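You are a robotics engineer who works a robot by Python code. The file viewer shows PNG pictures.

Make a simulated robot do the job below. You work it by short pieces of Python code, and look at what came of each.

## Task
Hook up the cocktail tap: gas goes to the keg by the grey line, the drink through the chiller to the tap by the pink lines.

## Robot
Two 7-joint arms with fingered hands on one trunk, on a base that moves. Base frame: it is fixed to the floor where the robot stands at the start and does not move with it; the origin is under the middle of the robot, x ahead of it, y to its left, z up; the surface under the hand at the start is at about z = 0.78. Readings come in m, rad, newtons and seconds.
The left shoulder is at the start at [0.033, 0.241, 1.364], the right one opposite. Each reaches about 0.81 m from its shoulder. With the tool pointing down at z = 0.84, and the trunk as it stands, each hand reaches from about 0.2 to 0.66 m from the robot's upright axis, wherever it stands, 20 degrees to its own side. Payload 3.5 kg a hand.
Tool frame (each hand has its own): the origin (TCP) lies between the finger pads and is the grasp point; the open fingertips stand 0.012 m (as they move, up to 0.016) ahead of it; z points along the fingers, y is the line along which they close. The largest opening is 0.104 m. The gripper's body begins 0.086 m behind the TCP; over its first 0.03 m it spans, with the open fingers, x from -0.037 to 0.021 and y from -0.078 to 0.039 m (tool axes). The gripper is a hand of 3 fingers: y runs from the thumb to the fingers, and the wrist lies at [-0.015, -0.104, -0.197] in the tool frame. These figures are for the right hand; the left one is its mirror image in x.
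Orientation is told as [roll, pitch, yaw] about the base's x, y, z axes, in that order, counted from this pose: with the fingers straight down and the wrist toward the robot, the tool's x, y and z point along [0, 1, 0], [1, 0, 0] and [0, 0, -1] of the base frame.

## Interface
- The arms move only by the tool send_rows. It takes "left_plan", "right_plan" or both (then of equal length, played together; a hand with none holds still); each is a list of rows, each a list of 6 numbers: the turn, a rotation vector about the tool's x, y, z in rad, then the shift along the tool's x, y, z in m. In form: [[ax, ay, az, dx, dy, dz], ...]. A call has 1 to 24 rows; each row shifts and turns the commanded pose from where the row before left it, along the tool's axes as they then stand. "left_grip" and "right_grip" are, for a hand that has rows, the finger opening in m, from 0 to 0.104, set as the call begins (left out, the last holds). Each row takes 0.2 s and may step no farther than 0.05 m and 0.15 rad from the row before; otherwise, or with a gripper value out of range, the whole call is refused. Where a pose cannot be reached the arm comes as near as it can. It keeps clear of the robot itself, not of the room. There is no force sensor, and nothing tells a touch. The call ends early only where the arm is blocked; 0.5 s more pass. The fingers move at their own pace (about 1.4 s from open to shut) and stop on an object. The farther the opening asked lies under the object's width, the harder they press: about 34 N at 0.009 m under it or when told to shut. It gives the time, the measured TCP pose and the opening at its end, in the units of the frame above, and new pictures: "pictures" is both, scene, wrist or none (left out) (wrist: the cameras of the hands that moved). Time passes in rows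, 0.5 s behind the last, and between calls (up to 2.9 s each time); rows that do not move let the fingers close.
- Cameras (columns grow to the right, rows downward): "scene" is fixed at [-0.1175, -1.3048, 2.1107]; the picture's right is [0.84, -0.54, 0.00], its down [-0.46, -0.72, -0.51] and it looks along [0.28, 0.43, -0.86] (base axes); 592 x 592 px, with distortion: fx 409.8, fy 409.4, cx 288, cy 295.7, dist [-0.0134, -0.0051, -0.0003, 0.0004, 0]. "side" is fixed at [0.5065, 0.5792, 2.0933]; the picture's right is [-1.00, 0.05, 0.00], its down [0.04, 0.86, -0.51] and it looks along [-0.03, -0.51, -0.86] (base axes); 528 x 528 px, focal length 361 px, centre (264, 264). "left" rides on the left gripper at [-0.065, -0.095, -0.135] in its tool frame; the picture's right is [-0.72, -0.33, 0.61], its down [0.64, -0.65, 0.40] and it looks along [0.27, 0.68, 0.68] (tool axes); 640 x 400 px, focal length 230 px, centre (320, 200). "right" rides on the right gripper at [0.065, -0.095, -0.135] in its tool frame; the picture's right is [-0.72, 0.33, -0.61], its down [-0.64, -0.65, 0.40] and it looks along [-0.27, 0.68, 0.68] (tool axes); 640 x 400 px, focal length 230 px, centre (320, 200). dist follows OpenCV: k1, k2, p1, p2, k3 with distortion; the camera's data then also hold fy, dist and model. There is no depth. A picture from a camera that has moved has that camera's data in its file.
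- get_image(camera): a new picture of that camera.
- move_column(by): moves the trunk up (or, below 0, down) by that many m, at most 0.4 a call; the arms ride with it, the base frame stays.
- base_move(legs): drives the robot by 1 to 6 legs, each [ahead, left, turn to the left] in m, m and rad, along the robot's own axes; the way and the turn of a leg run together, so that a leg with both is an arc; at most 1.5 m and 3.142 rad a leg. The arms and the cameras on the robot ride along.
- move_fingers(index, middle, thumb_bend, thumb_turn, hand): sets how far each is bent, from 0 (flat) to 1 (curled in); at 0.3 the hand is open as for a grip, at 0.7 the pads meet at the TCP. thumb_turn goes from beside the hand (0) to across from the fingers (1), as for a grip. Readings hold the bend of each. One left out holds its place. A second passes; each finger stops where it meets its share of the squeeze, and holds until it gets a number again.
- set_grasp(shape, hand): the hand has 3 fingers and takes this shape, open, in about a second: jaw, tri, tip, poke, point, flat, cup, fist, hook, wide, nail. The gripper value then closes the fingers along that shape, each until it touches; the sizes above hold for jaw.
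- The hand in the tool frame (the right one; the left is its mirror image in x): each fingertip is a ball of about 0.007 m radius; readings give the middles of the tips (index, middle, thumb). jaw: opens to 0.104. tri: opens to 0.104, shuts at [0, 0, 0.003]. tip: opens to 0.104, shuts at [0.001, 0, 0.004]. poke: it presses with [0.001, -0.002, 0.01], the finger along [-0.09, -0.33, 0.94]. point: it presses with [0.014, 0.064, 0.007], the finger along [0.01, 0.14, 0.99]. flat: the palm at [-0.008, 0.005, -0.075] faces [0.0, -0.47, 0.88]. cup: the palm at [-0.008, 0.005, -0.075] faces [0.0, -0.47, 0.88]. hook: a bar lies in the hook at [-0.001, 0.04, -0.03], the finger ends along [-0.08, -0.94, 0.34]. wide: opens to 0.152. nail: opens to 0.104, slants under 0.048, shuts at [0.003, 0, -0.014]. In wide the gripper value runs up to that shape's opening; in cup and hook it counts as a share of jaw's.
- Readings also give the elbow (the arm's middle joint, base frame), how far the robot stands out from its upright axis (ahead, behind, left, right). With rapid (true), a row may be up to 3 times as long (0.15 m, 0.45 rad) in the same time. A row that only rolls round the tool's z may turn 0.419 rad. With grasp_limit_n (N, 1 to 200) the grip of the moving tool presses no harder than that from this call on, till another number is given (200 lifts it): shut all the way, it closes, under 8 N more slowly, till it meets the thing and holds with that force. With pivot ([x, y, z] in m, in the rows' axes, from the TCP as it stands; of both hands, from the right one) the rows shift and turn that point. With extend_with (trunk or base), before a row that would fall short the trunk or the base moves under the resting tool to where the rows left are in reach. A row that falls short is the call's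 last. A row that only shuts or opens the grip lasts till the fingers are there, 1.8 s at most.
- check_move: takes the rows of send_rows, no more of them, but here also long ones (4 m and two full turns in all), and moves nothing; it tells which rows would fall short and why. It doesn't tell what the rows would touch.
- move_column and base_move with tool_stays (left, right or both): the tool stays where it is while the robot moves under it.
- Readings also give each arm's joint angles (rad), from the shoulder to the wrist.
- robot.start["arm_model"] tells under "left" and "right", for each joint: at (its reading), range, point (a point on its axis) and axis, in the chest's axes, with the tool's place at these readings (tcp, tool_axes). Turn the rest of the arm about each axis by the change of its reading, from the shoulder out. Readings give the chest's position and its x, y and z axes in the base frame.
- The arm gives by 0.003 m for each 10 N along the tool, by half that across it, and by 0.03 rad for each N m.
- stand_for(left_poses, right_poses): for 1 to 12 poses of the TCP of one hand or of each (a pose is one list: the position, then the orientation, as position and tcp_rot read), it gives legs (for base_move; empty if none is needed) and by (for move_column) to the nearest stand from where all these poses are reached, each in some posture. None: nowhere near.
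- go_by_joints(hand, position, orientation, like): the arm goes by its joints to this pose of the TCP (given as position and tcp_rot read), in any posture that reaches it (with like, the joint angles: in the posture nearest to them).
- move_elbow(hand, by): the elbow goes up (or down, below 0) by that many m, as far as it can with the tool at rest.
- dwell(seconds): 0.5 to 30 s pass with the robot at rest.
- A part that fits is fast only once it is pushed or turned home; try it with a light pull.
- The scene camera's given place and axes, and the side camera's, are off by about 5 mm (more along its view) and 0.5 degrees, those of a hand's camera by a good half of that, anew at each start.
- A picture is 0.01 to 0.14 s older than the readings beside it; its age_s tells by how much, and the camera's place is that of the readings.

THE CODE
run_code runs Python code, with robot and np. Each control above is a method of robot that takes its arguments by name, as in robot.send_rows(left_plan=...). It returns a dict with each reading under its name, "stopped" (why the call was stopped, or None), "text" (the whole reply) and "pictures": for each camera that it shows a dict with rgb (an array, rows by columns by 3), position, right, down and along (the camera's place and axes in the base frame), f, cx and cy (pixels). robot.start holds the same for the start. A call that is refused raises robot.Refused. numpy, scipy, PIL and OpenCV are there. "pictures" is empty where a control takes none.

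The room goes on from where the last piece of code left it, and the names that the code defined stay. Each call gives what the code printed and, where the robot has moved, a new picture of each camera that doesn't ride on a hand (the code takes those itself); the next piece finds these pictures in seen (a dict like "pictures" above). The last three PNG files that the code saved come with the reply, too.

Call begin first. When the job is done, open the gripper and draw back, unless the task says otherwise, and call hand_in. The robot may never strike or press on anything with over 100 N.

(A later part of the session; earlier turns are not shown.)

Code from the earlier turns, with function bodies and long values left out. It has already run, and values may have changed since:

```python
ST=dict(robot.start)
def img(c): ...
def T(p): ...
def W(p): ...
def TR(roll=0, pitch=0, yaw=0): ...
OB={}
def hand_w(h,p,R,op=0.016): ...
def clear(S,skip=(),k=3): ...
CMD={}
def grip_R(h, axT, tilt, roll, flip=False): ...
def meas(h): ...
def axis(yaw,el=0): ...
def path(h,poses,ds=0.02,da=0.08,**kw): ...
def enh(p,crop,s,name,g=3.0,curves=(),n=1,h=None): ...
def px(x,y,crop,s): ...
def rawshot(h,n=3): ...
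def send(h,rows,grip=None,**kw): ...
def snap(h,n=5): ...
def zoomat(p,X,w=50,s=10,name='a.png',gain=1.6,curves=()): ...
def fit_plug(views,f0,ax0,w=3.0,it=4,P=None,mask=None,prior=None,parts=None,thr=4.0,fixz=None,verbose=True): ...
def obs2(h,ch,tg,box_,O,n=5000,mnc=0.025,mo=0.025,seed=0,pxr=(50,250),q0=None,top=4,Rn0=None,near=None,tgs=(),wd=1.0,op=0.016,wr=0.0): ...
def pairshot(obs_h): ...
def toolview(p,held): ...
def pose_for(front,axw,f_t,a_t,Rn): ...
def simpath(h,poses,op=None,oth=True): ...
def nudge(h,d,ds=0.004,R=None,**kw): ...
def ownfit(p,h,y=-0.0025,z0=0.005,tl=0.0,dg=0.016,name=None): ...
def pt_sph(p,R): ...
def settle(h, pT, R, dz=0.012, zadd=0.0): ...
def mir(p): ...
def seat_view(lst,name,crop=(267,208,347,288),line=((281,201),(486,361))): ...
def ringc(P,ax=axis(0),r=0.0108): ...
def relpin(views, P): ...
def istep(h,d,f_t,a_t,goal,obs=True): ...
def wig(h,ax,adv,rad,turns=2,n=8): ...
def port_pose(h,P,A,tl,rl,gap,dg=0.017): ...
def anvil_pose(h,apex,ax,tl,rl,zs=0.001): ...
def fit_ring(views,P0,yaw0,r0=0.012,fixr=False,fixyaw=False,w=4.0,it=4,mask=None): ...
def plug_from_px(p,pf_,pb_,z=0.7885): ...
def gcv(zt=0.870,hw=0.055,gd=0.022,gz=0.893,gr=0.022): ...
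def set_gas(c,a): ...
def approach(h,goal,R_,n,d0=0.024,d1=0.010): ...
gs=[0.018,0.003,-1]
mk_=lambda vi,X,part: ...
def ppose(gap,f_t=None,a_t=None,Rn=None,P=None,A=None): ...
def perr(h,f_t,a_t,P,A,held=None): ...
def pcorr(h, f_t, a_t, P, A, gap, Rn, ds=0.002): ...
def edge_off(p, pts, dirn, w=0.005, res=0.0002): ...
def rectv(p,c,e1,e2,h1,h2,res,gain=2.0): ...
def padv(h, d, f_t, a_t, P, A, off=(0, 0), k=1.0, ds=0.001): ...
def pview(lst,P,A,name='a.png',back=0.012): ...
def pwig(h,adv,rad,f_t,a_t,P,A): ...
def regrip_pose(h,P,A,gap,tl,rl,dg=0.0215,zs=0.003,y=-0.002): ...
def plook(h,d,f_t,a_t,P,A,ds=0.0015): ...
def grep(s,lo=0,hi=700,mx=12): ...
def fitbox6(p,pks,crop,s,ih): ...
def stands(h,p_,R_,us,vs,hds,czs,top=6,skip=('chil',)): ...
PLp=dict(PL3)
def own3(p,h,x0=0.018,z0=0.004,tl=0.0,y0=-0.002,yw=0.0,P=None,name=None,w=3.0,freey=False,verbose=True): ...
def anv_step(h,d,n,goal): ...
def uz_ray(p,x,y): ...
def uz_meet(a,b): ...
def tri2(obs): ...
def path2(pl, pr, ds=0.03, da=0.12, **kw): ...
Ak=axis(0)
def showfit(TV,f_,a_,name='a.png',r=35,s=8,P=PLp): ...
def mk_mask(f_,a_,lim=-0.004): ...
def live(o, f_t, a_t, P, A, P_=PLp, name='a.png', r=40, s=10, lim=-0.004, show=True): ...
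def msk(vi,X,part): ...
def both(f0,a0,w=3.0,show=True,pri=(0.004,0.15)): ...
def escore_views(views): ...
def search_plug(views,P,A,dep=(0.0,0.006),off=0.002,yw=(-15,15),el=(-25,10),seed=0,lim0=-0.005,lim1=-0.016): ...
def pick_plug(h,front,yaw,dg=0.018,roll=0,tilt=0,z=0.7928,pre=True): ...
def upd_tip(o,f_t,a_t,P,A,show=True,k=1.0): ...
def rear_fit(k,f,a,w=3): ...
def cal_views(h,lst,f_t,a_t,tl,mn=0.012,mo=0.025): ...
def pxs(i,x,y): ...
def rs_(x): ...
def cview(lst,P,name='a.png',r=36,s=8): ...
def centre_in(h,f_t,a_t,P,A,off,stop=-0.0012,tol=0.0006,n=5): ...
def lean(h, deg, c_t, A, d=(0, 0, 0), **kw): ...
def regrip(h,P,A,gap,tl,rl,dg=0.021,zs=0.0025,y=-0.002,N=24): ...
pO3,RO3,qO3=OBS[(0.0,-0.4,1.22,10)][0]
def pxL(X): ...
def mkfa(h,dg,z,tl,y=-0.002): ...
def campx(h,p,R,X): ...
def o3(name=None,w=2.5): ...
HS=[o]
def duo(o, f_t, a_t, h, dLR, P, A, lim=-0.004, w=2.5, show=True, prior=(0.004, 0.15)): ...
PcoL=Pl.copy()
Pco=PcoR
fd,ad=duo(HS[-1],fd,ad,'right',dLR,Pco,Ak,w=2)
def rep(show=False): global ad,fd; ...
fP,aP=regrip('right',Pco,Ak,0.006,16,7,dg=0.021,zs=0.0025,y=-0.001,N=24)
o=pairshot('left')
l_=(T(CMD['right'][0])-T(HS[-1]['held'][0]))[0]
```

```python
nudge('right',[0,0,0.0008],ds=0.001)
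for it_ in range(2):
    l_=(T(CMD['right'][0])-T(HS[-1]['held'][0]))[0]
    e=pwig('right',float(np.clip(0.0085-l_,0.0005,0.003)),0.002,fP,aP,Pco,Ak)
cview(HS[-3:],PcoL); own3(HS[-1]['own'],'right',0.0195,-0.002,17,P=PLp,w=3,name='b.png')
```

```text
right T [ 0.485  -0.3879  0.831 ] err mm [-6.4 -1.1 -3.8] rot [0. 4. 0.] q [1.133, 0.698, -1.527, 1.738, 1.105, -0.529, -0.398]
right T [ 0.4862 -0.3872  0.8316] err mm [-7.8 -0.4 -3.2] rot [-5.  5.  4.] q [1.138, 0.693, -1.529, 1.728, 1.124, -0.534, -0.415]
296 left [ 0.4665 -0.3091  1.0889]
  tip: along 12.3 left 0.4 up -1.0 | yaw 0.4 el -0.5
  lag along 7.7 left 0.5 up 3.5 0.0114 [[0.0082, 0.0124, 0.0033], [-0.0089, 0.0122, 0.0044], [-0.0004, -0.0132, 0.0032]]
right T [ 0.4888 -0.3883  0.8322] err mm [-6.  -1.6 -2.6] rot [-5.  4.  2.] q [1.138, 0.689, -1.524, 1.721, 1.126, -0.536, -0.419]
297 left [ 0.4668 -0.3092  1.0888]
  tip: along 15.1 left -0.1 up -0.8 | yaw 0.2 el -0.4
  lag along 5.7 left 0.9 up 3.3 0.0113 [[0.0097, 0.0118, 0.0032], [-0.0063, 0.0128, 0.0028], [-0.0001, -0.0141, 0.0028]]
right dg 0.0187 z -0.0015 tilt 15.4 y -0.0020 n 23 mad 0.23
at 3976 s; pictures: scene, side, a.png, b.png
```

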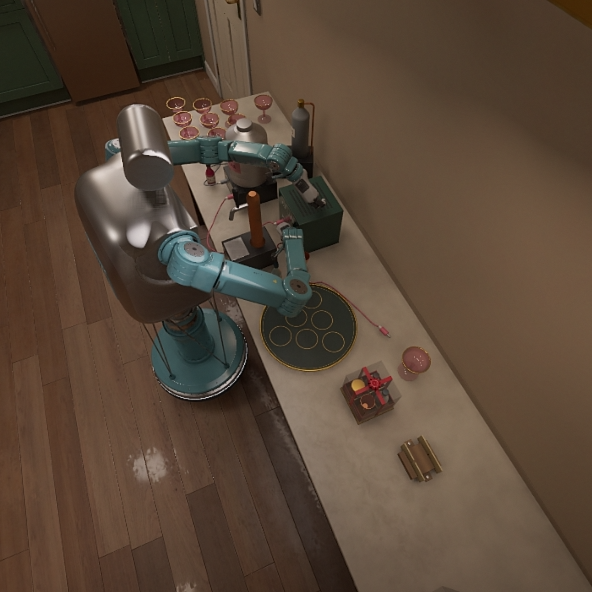

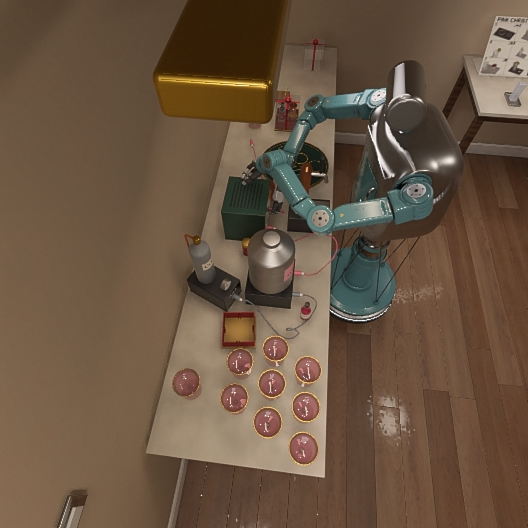

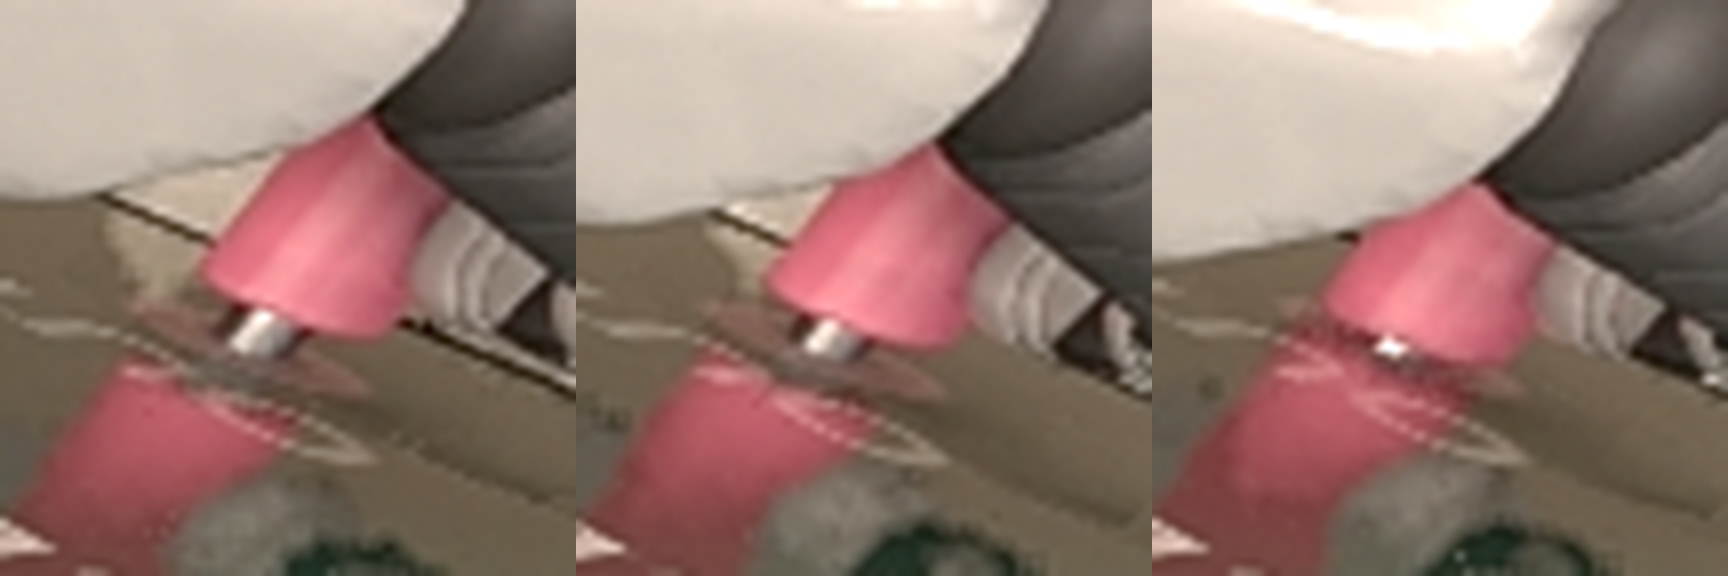

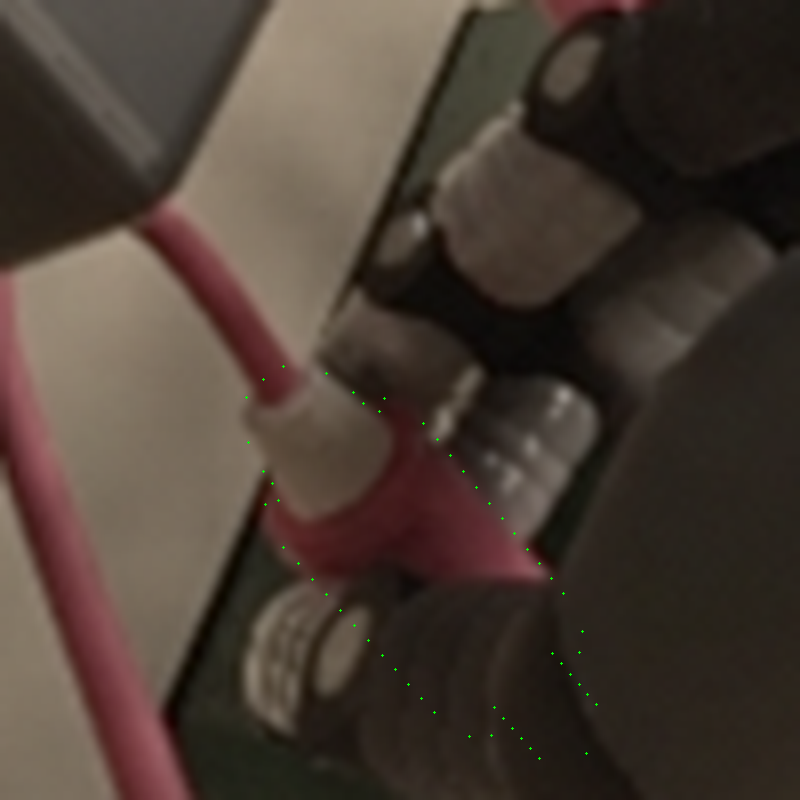

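```python
for it_ in range(2):
    l_=(T(CMD['right'][0])-T(HS[-1]['held'][0]))[0]
    e=pwig('right',float(np.clip(0.009-l_,0.0005,0.003)),0.0018,fP,aP,Pco,Ak)
cview(HS[-3:],PcoL); own3(HS[-1]['own'],'right',0.0187,-0.0015,15,P=PLp,w=3,name='b.png')
t,Rm=meas('right'); print(clear(hand_w('right',t,Rm,0.012),k=3))
```

```text
right T [ 0.4918 -0.387   0.8327] err mm [-5.9 -0.2 -2.1] rot [-5.  5.  2.] q [1.14, 0.686, -1.524, 1.71, 1.141, -0.536, -0.435]
298 left [ 0.4669 -0.3091  1.0887]
  tip: along 17.6 left 0.5 up -0.7 | yaw 0.2 el -0.4
  lag along 6.2 left 0.2 up 3.1 0.0105 [[0.0087, 0.0118, 0.004], [-0.0063, 0.0128, 0.0028], [0.0015, -0.0131, 0.0039]]
right T [ 0.4923 -0.3871  0.8307] err mm [-8.3 -0.4 -4.1] rot [-5.  9.  7.] q [1.141, 0.682, -1.524, 1.7, 1.164, -0.536, -0.456]
299 left [ 0.4663 -0.3092  1.089 ]
  tip: along 18.6 left 0.7 up -1.7 | yaw 0.5 el -0.6
  lag along 8.1 left 0.2 up 4.1 0.0105 [[0.0087, 0.0118, 0.004], [-0.0063, 0.0128, 0.0028], [0.0015, -0.0131, 0.0039]]
right dg 0.0172 z -0.0015 tilt 15.1 y -0.0020 n 25 mad 0.31
[(-0.0029, 'chil'), (0.0251, 'sbottle'), (0.0293, 'jigger')]
at 3984 s; pictures: scene, side, a.png, b.png
```

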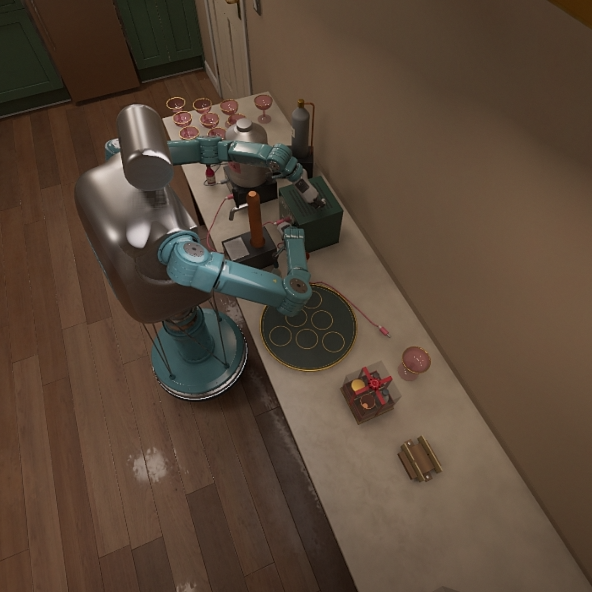

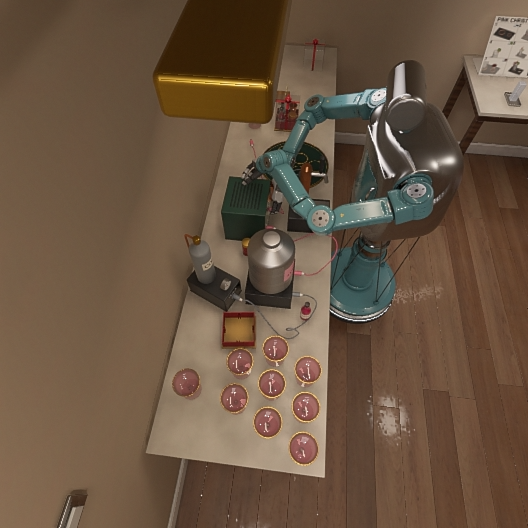

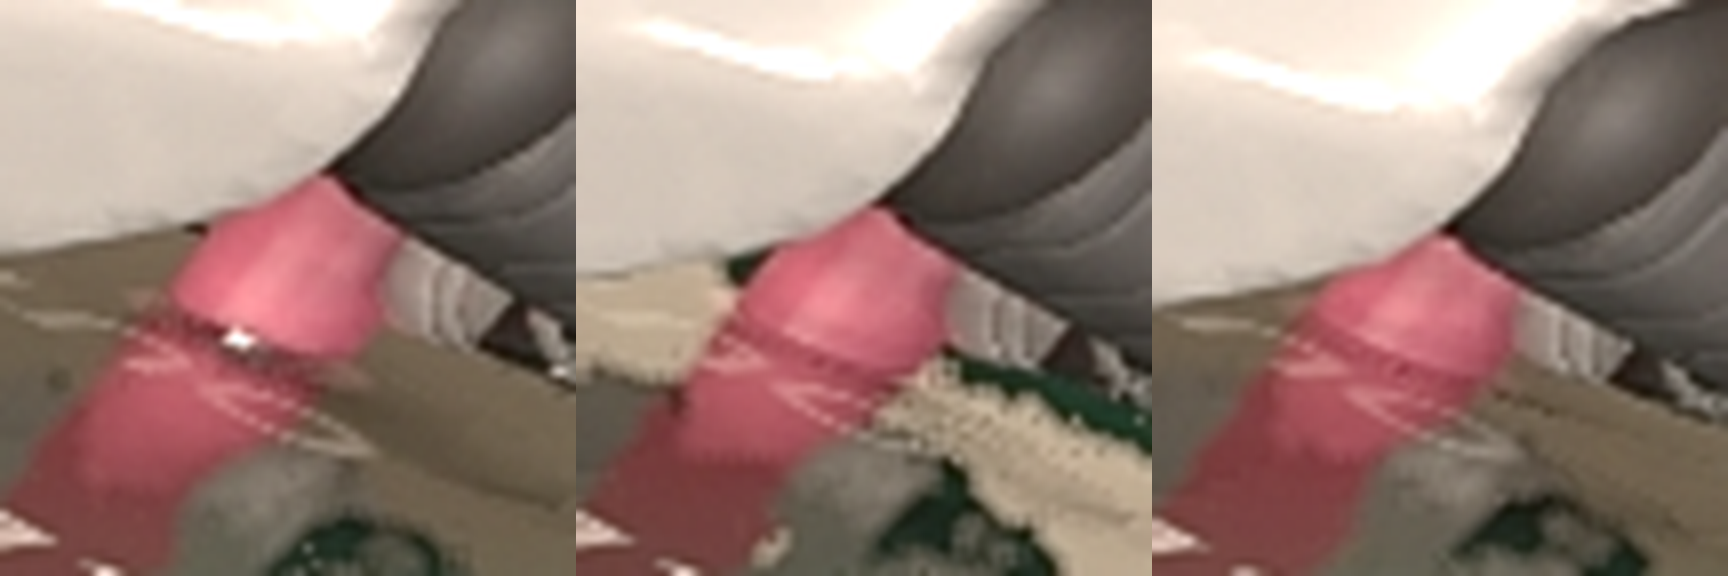

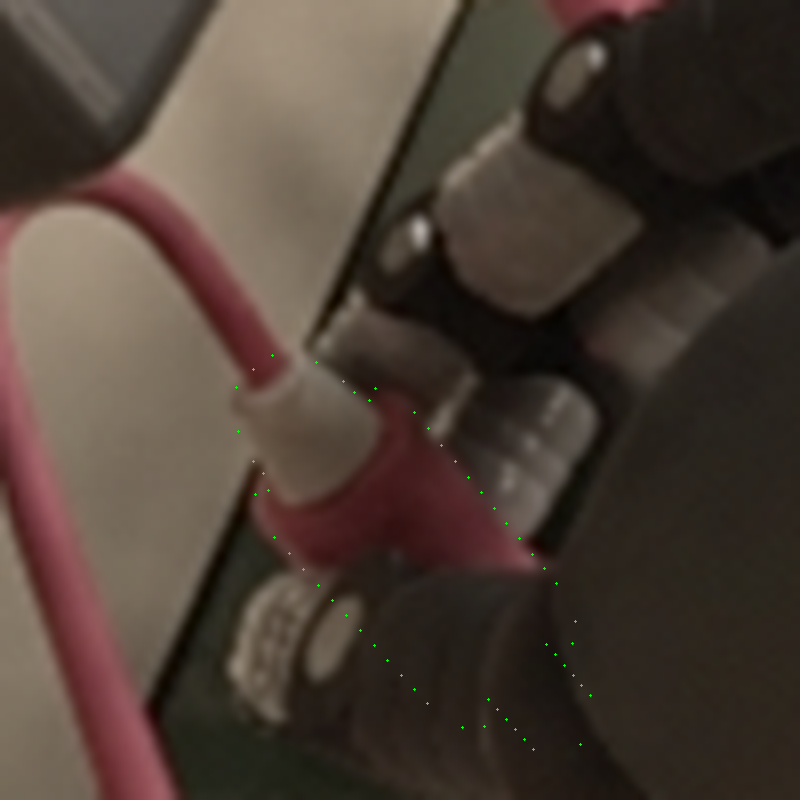

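```python
def lagA(h='right'):
    t,Rm=meas(h); return (T(CMD[h][0])-T(t))
l_=lagA()
nudge('right',[-l_[0]-0.0035,0,-0.001],ds=0.0015); robot.dwell(seconds=0.5); o=pairshot('left'); HS.append(o); print('pull lag',lagA()*1000)
l_=lagA(); nudge('right',[-l_[0]+0.006,0,0.0005],ds=0.0015); o=pairshot('left'); HS.append(o); print('push lag',lagA()*1000)
l_=lagA(); nudge('right',[-l_[0]+0.0005,0,-0.001],ds=0.0015)
send('right',[[0]*6]*4,grip=0.030,grasp_limit_n=6)
nudge('right',[-0.004,0,0.001],ds=0.002)
Rr_=CMD['right'][1]; p0_=T(CMD['right'][0]); up_=-T(Rr_@[0,0,1.])
pp=[(p0_+0.02*up_,Rr_),(p0_+0.045*up_,Rr_)]
E,c,po=simpath('right',pp,op=0.03)
path('right',pp,ds=0.008)
o=pairshot('left'); HS.append(o); cview(HS[-3:],PcoL); enh(o['own'],(0,0,640,400),2,'b.png',g=1.4)
```

```text
right T [ 0.4901 -0.3884  0.8307] err mm [ 1.1 -1.6 -3.1] rot [-4. -3. -1.] q [1.126, 0.695, -1.511, 1.73, 1.103, -0.539, -0.41]
300 left [ 0.4664 -0.3103  1.089 ]
pull lag [-1.2751  1.7712  2.9965]
right T [ 0.4919 -0.3873  0.8312] err mm [-4.4 -0.5 -3.1] rot [-3.  4.  1.] q [1.133, 0.689, -1.517, 1.716, 1.133, -0.538, -0.433]
301 left [ 0.4656 -0.3096  1.0894]
push lag [5.3041 0.6447 3.8614]
right T [ 0.4901 -0.3882  0.8307] err mm [-1.4 -1.4 -2.6] rot [-2. -2.  1.] q [1.127, 0.691, -1.513, 1.726, 1.114, -0.539, -0.417]
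right T [ 0.4869 -0.3899  0.8332] err mm [-0.5 -3.1 -1.1] rot [-2. -4.  1.] q [1.124, 0.702, -1.508, 1.745, 1.094, -0.546, -0.4]
sim right ikerr 0.0000 [(0.0051, 'h:chil'), (0.0302, 'a:chil'), (0.0314, 'h:jigger'), (0.0321, 'h:tapb')] other 0.075 q [ 1.15  0.73 -1.49  1.81  1.08 -0.59 -0.36]
sim right ikerr 0.0000 [(0.011, 'h:chil'), (0.0336, 'h:tower'), (0.0348, 'h:tapb'), (0.042, 'a:chil')] other 0.072 q [ 1.17  0.76 -1.47  1.89  1.08 -0.64 -0.31]
right T [ 0.4737 -0.3933  0.8751] err mm [-1.3 -1.3 -2.2] rot [-2. -4.  1.] q [1.187, 0.763, -1.487, 1.899, 1.065, -0.634, -0.286]
302 left [ 0.4683 -0.3099  1.0888]
at 3995 s; pictures: scene, side, a.png, b.png
```

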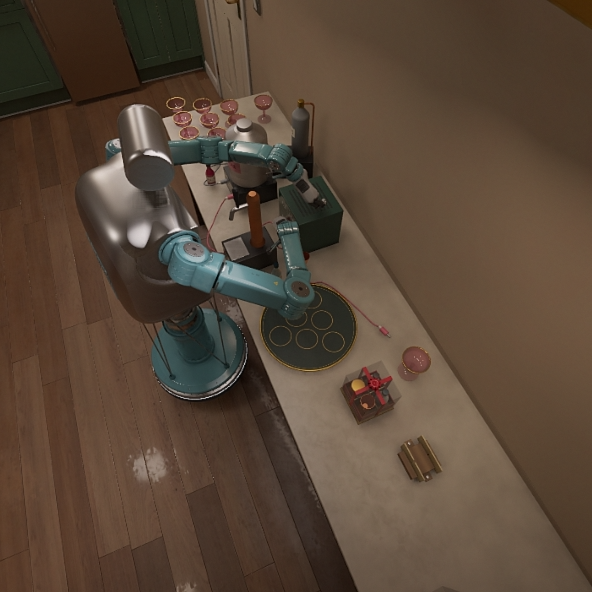

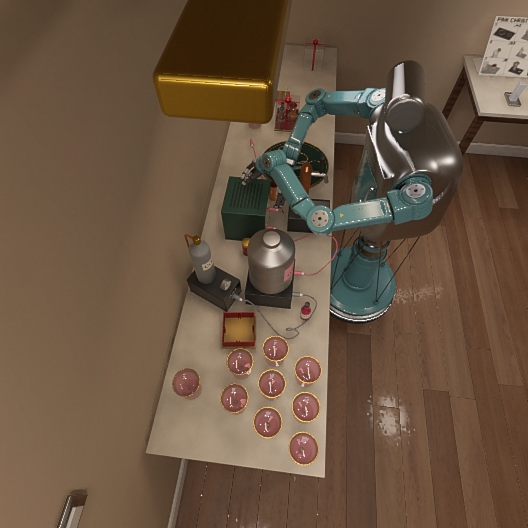

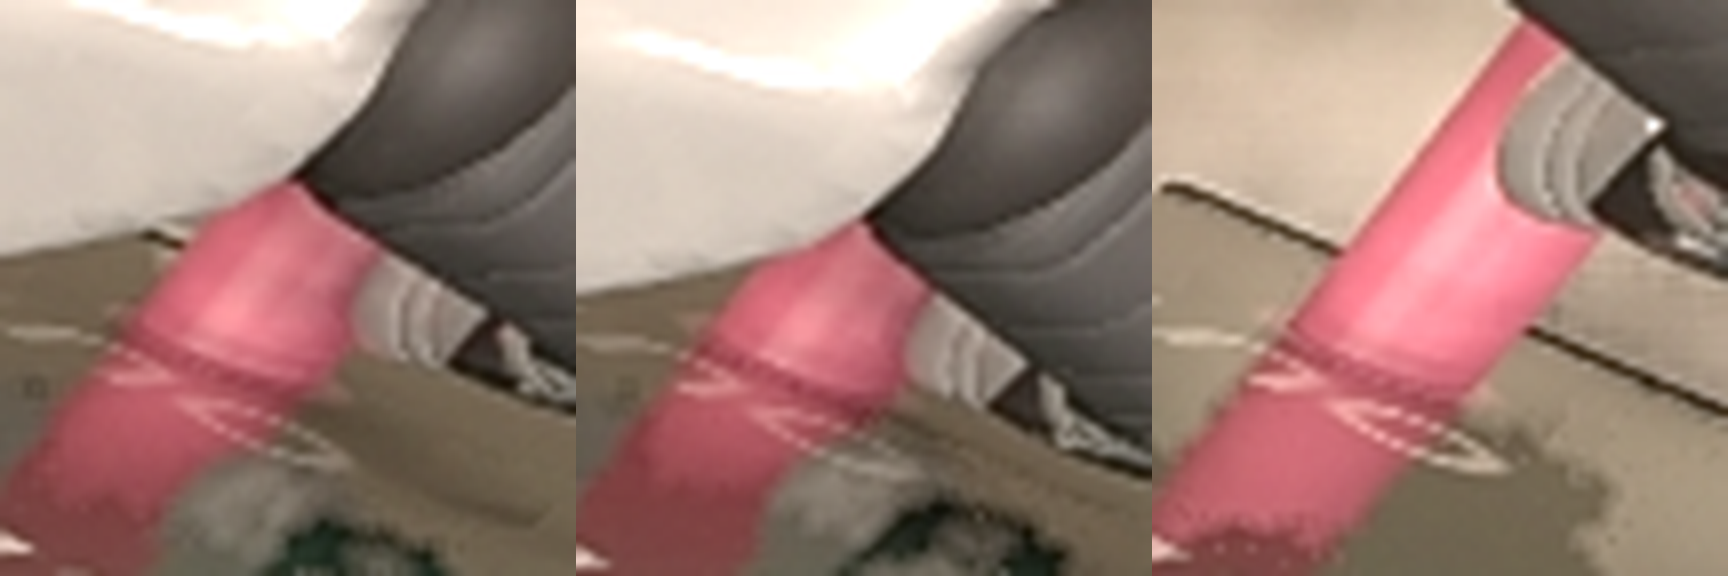

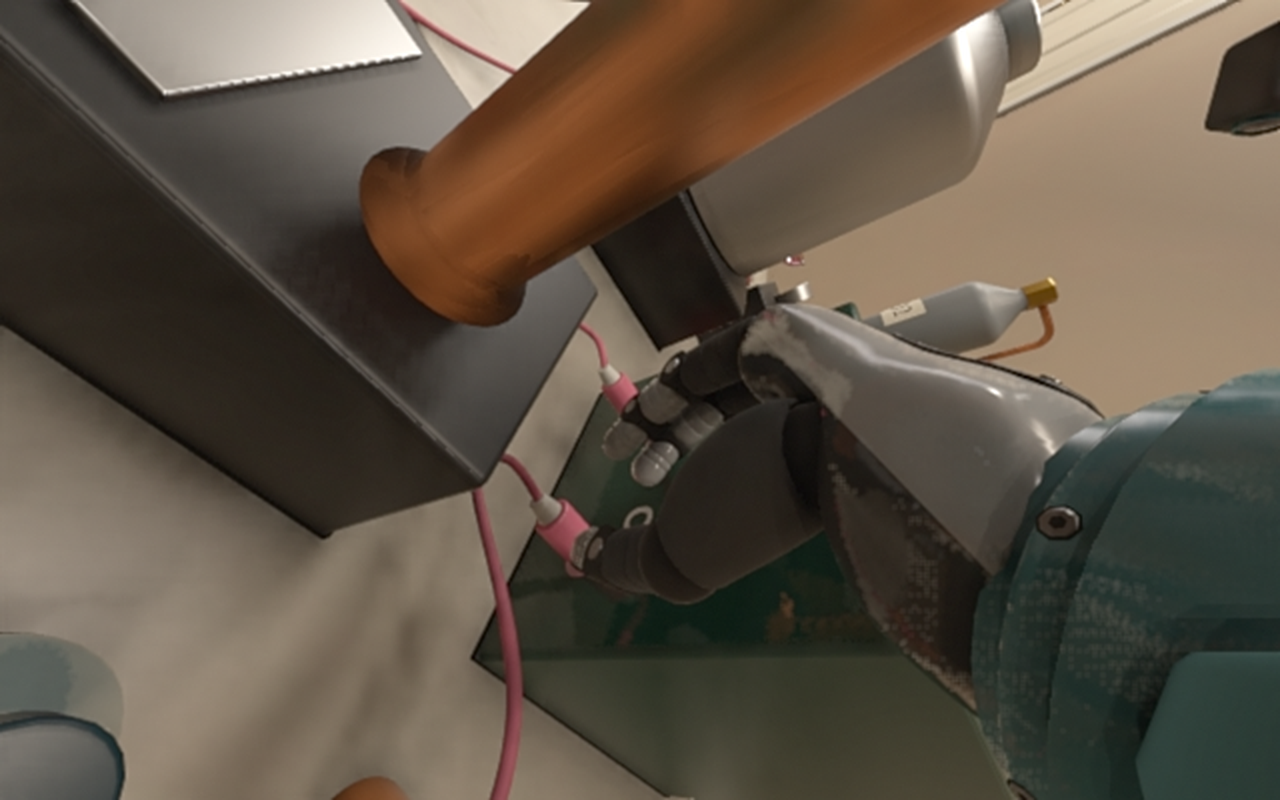

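```python
OB['plugQ1']=('b',np.array([0.49,-0.3886,0.83]),np.array([0.021,0.009,0.009])) if OB['plugP2'][0]=='b' and len(OB['plugP2'])==3 else OB['plugP2']
print(OB['plugP2'],OB['plugP1'],OB['tapb'],OB['tower'],OB['spout'],OB['tray'])
ppL=[((0.56,-0.29,1.05),RO3),((0.44,-0.265,1.02),TR(18,6,-84)),((0.35,-0.23,0.95),TR(8,3,-83)),((0.29,-0.12,0.94),TR(8,3,-80))]
E,c,po=simpath('left',ppL,op=0.02); assert E<0.003 and c>0.02 and po>0.03
path('left',ppL,ds=0.03,da=0.1)
pp=[((0.468,-0.43,0.97),grip_R('right',Ak,11,20)),((0.50,-0.55,0.98),grip_R('right',axis(-10),8,15))]
pp2=[((0.58,-0.70,0.94),grip_R('right',axis(-45),3,5)),((0.65,-0.82,0.865),grip_R('right',axis(-80),0,0))]
E,c,po=simpath('right',pp+pp2,op=0.03); assert E<0.003 and c>0.015
path('right',pp,ds=0.025,da=0.1); kA=snap('right'); enh(kA,(0,0,640,400),2,'b.png',g=1.3)
path('right',pp2,ds=0.03,da=0.12,grip=0.026); k=snap('right'); enh(k,(120,120,520,400),3,'a.png',g=1.3)
zoomat(img('scene'),(0.45,-0.55,0.80),90,5,'c.png')
```

```text
('b', array([ 0.487, -0.285,  0.83 ]), array([0.022, 0.009, 0.009]), 0.0) ('b', array([ 0.352 , -0.0737,  0.83  ]), array([0.022, 0.009, 0.009]), 0.0) ('b', array([ 0.332 , -0.379 ,  0.8275]), array([0.09  , 0.055 , 0.0475]), 0.0) ('c', array([ 0.372 , -0.379 ,  0.9575]), 0.023, 0.1775) ('b', array([ 0.315, -0.379,  1.115]), array([0.045, 0.013, 0.085]), np.float64(0.0)) ('c', array([ 0.425 , -0.72  ,  0.7875]), 0.18, 0.007500000000000007)
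sim left ikerr 0.0000 [(0.0365, 'h:chil'), (0.0387, 'a:keg'), (0.0527, 'a:kegn'), (0.0745, 'a:tower')] other 0.080 q [ 1.29  0.4  -1.06  1.77 -2.22  1.18  2.34]
sim left ikerr 0.0000 [(0.0492, 'a:keg'), (0.0496, 'h:tower'), (0.0497, 'h:chil'), (0.0568, 'a:kegn')] other 0.077 q [ 1.21  0.55 -0.97  1.98 -1.86  1.41  2.61]
sim left ikerr 0.0000 [(0.0533, 'h:tower'), (0.0641, 'a:keg'), (0.0674, 'h:spout'), (0.0708, 'h:keg')] other 0.086 q [ 0.95  0.81 -0.95  2.2  -1.8   1.29  2.64]
sim left ikerr 0.0000 [(0.0558, 'a:keg'), (0.0624, 'h:keg'), (0.0797, 'a:kegn'), (0.0828, 'h:kegn')] other 0.142 q [ 0.74  1.33 -0.83  2.32 -1.55  1.03  2.35]
left T [ 0.2904 -0.1222  0.9402] err mm [ 0.4 -2.2  0.2] rot [-3.  2. -2.] q [0.693, 1.3, -0.782, 2.318, -1.56, 1.054, 2.354]
sim right ikerr 0.0000 [(0.018, 'h:chil'), (0.0361, 'h:tower'), (0.0467, 'h:tapb'), (0.078, 'a:chil')] other 0.238 q [ 1.21  1.01 -1.34  2.02  1.64 -0.55 -0.66]
sim right ikerr 0.0000 [(0.0177, 'h:chil'), (0.0708, 'h:tower'), (0.0845, 'h:jigger'), (0.1149, 'h:sbottle')] other 0.294 q [ 1.2   1.26 -1.26  1.96  1.9  -0.68 -0.84]
sim right ikerr 0.0000 [(0.1033, 'h:jigger'), (0.1146, 'h:chil'), (0.1316, 'h:tray'), (0.1431, 'h:sbottle')] other 0.351 q [ 1.23  1.32 -1.32  1.66  1.67 -0.68 -0.42]
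sim right ikerr 0.0000 [(0.0736, 'h:table'), (0.0738, 'h:tray'), (0.0966, 'h:apron'), (0.1226, 'a:gift')] other 0.351 q [ 1.19  1.13 -1.38  1.11  1.52 -0.61 -0.04]
right T [ 0.5011 -0.5525  0.9808] err mm [ 1.1 -2.5  0.8] rot [-3.  2. -1.] q [1.199, 1.267, -1.246, 1.953, 1.906, -0.689, -0.846]
303 right [ 0.393  -0.6616  1.0817]
right T [ 0.6476 -0.8193  0.8663] err mm [-2.4  0.7  1.3] rot [-4.  1. -1.] q [1.215, 1.14, -1.407, 1.129, 1.518, -0.602, -0.021]
304 right [ 0.5405 -0.7701  1.005 ]
c.png (204, 193, 384, 373) 5
at 4006 s; pictures: scene, side, b.png, a.png, c.png
```

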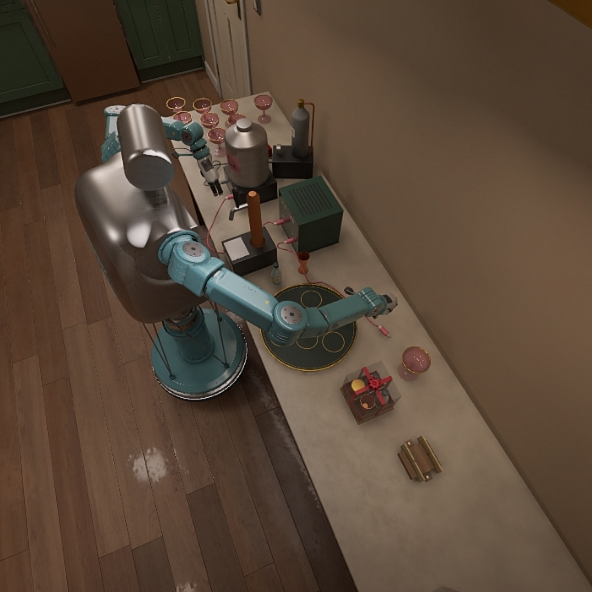

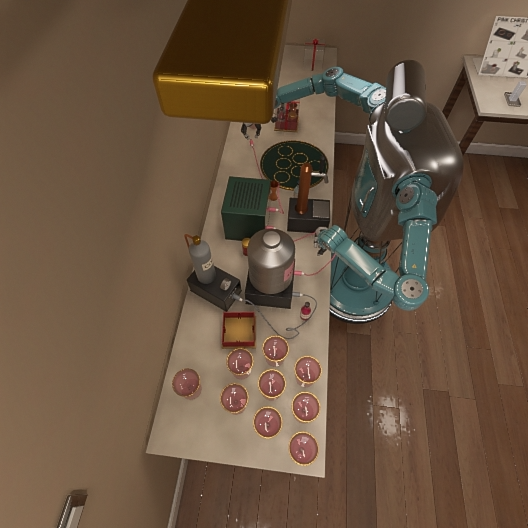

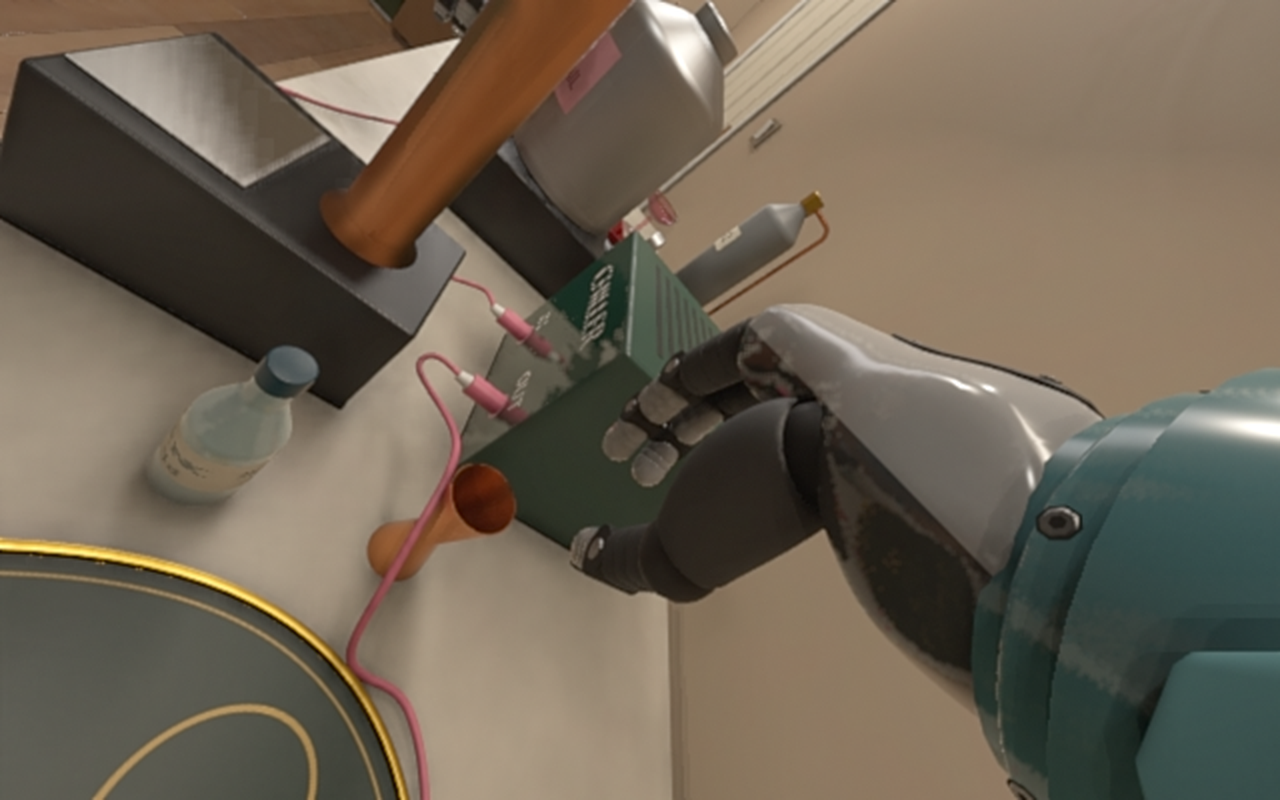

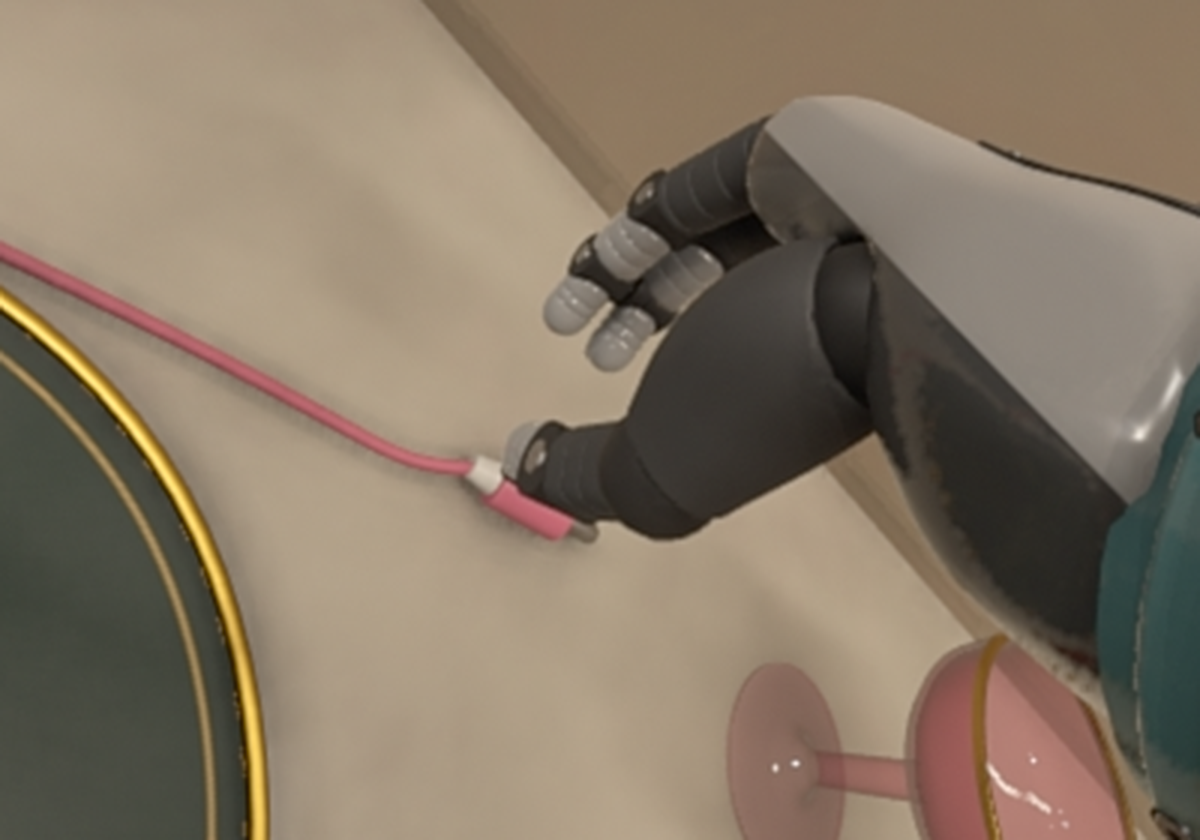

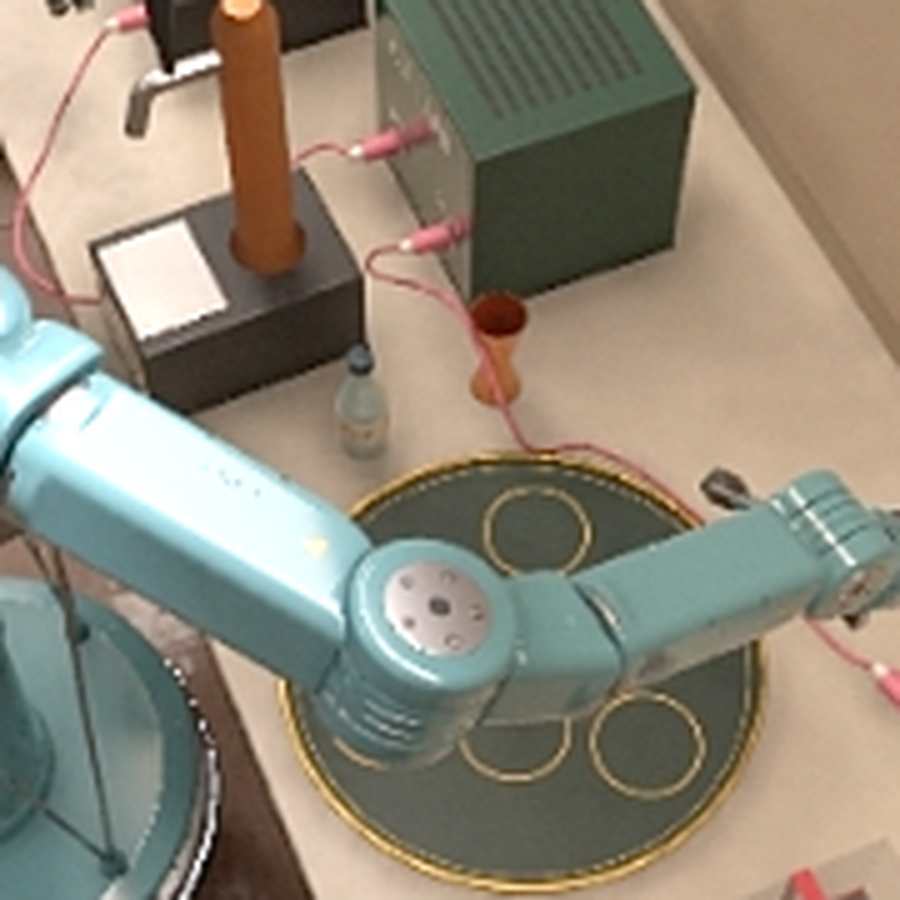

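```python
OB['plugQ1']=('b',np.array([0.488,-0.388,0.83]),np.array([0.022,0.009,0.009]),0.0)
crp=(120,120,520,400)
fq2,aq2=plug_from_px(k,px(566,526,crp,3),px(497,490,crp,3)); f_=fq2.copy(); a_=aq2.copy()
fq2,aq2=fit_plug([k],f_,a_,P=PLp,fixz=0.7885,w=3,mask=lambda vi,X,part: part=='bar' and (X-f_)@np.array([-a_[1],a_[0],0])>0)
yq=np.degrees(np.arctan2(aq2[1],aq2[0])); Rq=grip_R('right',axis(yq),0,0); pv=fq2-0.0185*aq2+0.012*np.array([aq2[1],-aq2[0],0])+0.008*aq2; pv[2]=0.835
E,c,po=simpath('right',[(pv,Rq)],op=0.028); assert E<0.002 and c>0.015
path('right',[(pv,Rq)],ds=0.02,da=0.1)
k2=snap('right'); fq2,aq2=fit_plug([k2],fq2,aq2,P=PLp,fixz=0.7885,w=4); fq2,aq2=rear_fit(k2,fq2,aq2,w=2.5); showfit([k,k2],fq2,aq2,r=45,s=7)
yq=np.degrees(np.arctan2(aq2[1],aq2[0])); aq2=axis(yq)
pk,Rp=pick_plug('right',fq2,yq,dg=0.0185,z=0.7932)
k=rawshot('right',3); gs[:]=[0.018,0.003,0]; own3(k,'right',*gs,P=PLp,name='b.png'); print(ST['right_fingertips'])
f4,a4=rear_fit(k,fq2,aq2); t,Rm=meas('right'); print(T(t),'front in tool',Rm.T@(W(f4)-t),Rm.T@W(a4))
```

```text
plug front [ 0.6617 -0.8751  0.7885] yaw -74.2 el -0.1 n 39 mad 0.24
sim right ikerr 0.0001 [(0.0436, 'h:table'), (0.0625, 'a:gift'), (0.0666, 'h:apron'), (0.0683, 'h:glassR')] other 0.351 q [ 1.08  1.03 -1.21  0.76  1.88 -0.67 -0.65]
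right T [ 0.6464 -0.8704  0.8364] err mm [-0.8 -2.1  1.4] rot [ 0. -1. -3.] q [1.089, 1.044, -1.232, 0.768, 1.904, -0.668, -0.656]
305 right [ 0.5331 -0.8318  0.976 ]
plug front [ 0.6598 -0.8725  0.7885] yaw -75.5 el -0.0 n 55 mad 0.33
plug front [ 0.6597 -0.8735  0.7885] yaw -76.2 el 0.0 n 27 mad 0.29
sim right ikerr 0.0000 [(0.0258, 'h:table'), (0.0488, 'h:apron'), (0.0628, 'h:tray'), (0.0642, 'a:gift')] other 0.351 q [ 1.09  0.97 -1.25  0.7   1.88 -0.62 -0.62]
at pick [(0.0018, 'table'), (0.0248, 'apron'), (0.0533, 'tray'), (0.0626, 'gift')]
right T [ 0.657  -0.857   0.8067] err mm [ 0.2 -1.8  1.5] rot [-3. -1. -1.] q [1.066, 0.927, -1.211, 0.623, 1.902, -0.63, -0.686]
 e [ 0.2 -2.5  1.4] [-3. -0. -2.]
right T [ 0.6548 -0.856   0.7926] err mm [-1.7 -3.3  0.8] rot [-5. -3. -4.] q [1.044, 0.885, -1.182, 0.559, 1.927, -0.625, -0.747]
 at [-1.1 -1.5 -0.9] z 0.7923086295276608
right T [ 0.6566 -0.856   0.7908] err mm [ 0.  -3.3 -0. ] rot [-5. -2. -8.] q [1.044, 0.881, -1.178, 0.552, 1.927, -0.625, -0.752]
right dg 0.0188 z -0.0006 tilt -0.9 y -0.0020 n 25 mad 0.20
[[0.0094, 0.0201, 0.0047], [-0.009, 0.02, 0.004], [0.0003, -0.0213, 0.0026]]
plug front [ 0.6596 -0.8745  0.7885] yaw -77.8 el 0.0 n 27 mad 0.36
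[ 0.6561 -0.8557  0.7914] front in tool [-0.019  -0.0011  0.0029] [-0.9997 -0.023   0.0014]
at 4011 s; pictures: scene, side, a.png, b.png
```

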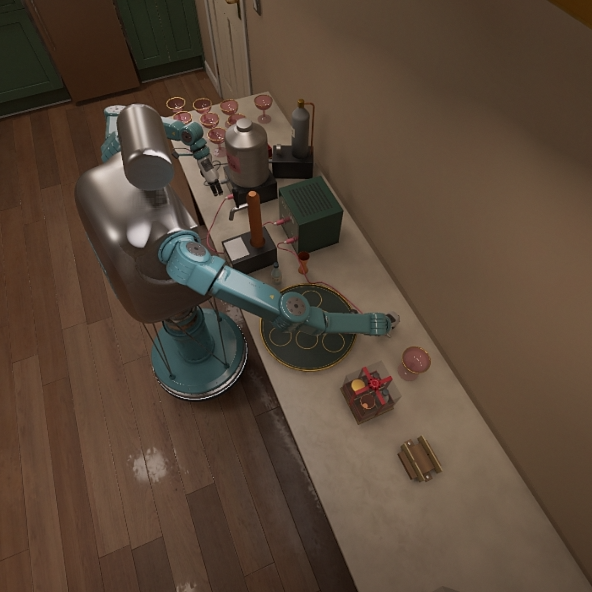

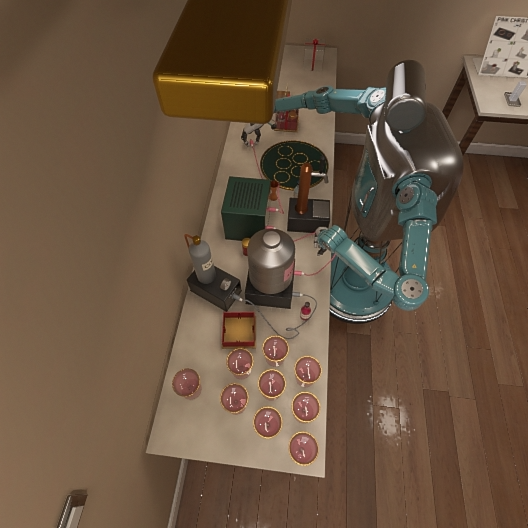

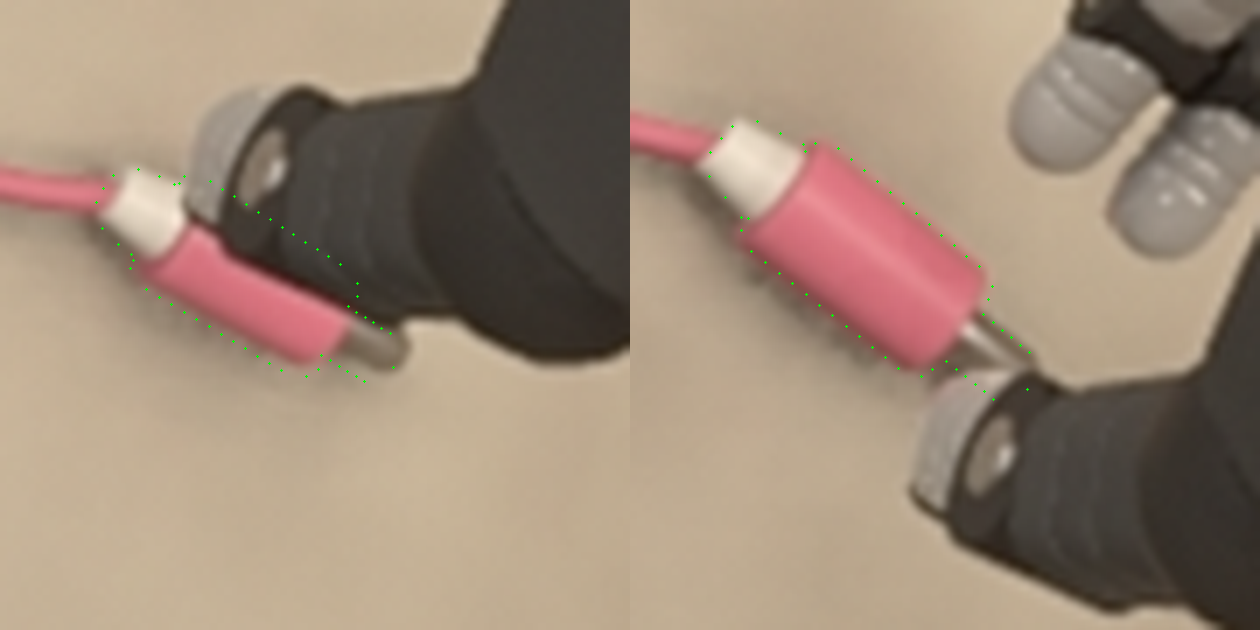

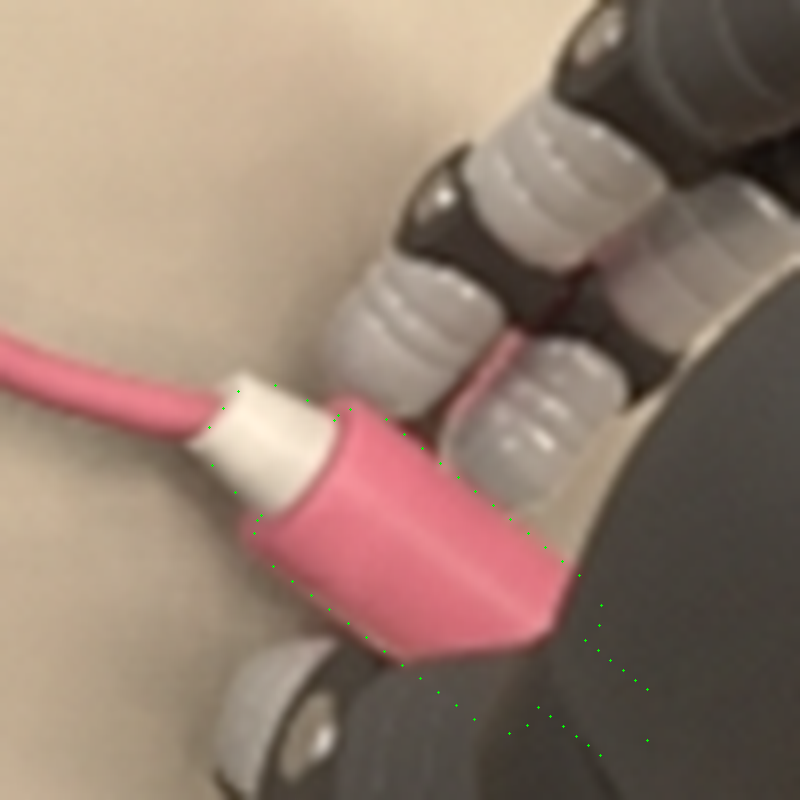

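```python
send('right',[[0]*6]*12,grip=0.0,grasp_limit_n=3); gs[:]=[0.017,0.001,0]; k,_=o3(); print(ST['right_opening'],ST['right_fingertips'])
nudge('right',[-0.002,0.006,0.018],ds=0.007); k,_=o3(); print(ST['right_opening'],ST['right_fingertips'])
send('right',[[0]*6]*2,grip=0.0,grasp_limit_n=6); k,_=o3('b.png'); print(ST['right_opening'],ST['right_fingertips'])
pp=[((0.62,-0.84,0.85),grip_R('right',axis(-78),0,0)),((0.53,-0.85,0.87),grip_R('right',axis(-85),3,0)),((0.45,-0.85,0.90),grip_R('right',axis(-88),8,0)),((0.44,-0.82,0.99),grip_R('right',axis(-85),15,0))]
E,c,po=simpath('right',pp,op=0.014)
if E<0.002 and c>0.02 and ST['right_opening']>0.011:
    path('right',pp,ds=0.025,da=0.1); k,_=o3('a.png'); print(ST['right_opening'],ST['right_fingertips']); enh(k,(0,0,640,400),2,'c.png',g=1.3)
Ptap=np.array([0.2424,-0.3781,0.830]); RnT=grip_R('right',Ak,6,10); pT_,RT_=pose_for(Ptap,Ak,*mkfa('right',0.019,0.001,6),RnT)
```

```text
right dg 0.0184 z 0.0027 tilt 4.3 y -0.0020 n 24 mad 0.36
0.0144 [[0.0091, 0.0125, 0.0038], [-0.0089, 0.0122, 0.0044], [-0.0001, -0.0162, 0.0028]]
right T [ 0.6541 -0.8487  0.8103] err mm [-0.4 -2.   1.5] rot [-7. -0. -6.] q [1.063, 0.967, -1.234, 0.726, 1.845, -0.604, -0.583]
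right dg 0.0186 z 0.0034 tilt 4.1 y -0.0020 n 23 mad 0.15
0.0143 [[0.0091, 0.0125, 0.0038], [-0.008, 0.012, 0.0039], [0.0003, -0.0172, 0.0028]]
right dg 0.0182 z 0.0033 tilt 3.6 y -0.0020 n 24 mad 0.19
0.0136 [[0.0091, 0.0125, 0.0038], [-0.008, 0.012, 0.0039], [0.0011, -0.0164, 0.0032]]
sim right ikerr 0.0001 [(0.0387, 'h:table'), (0.0545, 'h:tray'), (0.0617, 'h:apron'), (0.0792, 'a:gift')] other 0.351 q [ 1.09  1.22 -1.33  1.18  1.6  -0.55 -0.14]
sim right ikerr 0.0001 [(0.0524, 'h:tray'), (0.0653, 'h:table'), (0.0883, 'h:apron'), (0.0987, 'a:gift')] other 0.351 q [ 1.    1.54 -1.38  1.7   1.05 -0.5   0.57]
sim right ikerr 0.0001 [(0.0784, 'h:tray'), (0.0934, 'h:table'), (0.1123, 'h:gift'), (0.1273, 'a:gift')] other 0.351 q [ 1.03  1.8  -1.48  2.09  0.69 -0.61  0.96]
sim right ikerr 0.0000 [(0.1229, 'h:tray'), (0.123, 'h:gift'), (0.1379, 'h:table'), (0.1808, 'a:gift')] other 0.351 q [ 1.09  1.89 -1.23  2.33  0.86 -0.92  0.8 ]
right T [ 0.4382 -0.8208  0.9928] err mm [-1.8 -0.8  2.8] rot [-7. -3. -0.] q [1.166, 1.901, -1.276, 2.337, 0.885, -0.946, 0.759]
right dg 0.0165 z 0.0035 tilt 3.6 y -0.0020 n 23 mad 0.16
0.0118 [[0.0091, 0.0125, 0.0038], [-0.0087, 0.0117, 0.0034], [-0.0004, -0.0161, 0.003]]
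at 4019 s; pictures: scene, side, b.png, a.png, c.png
```

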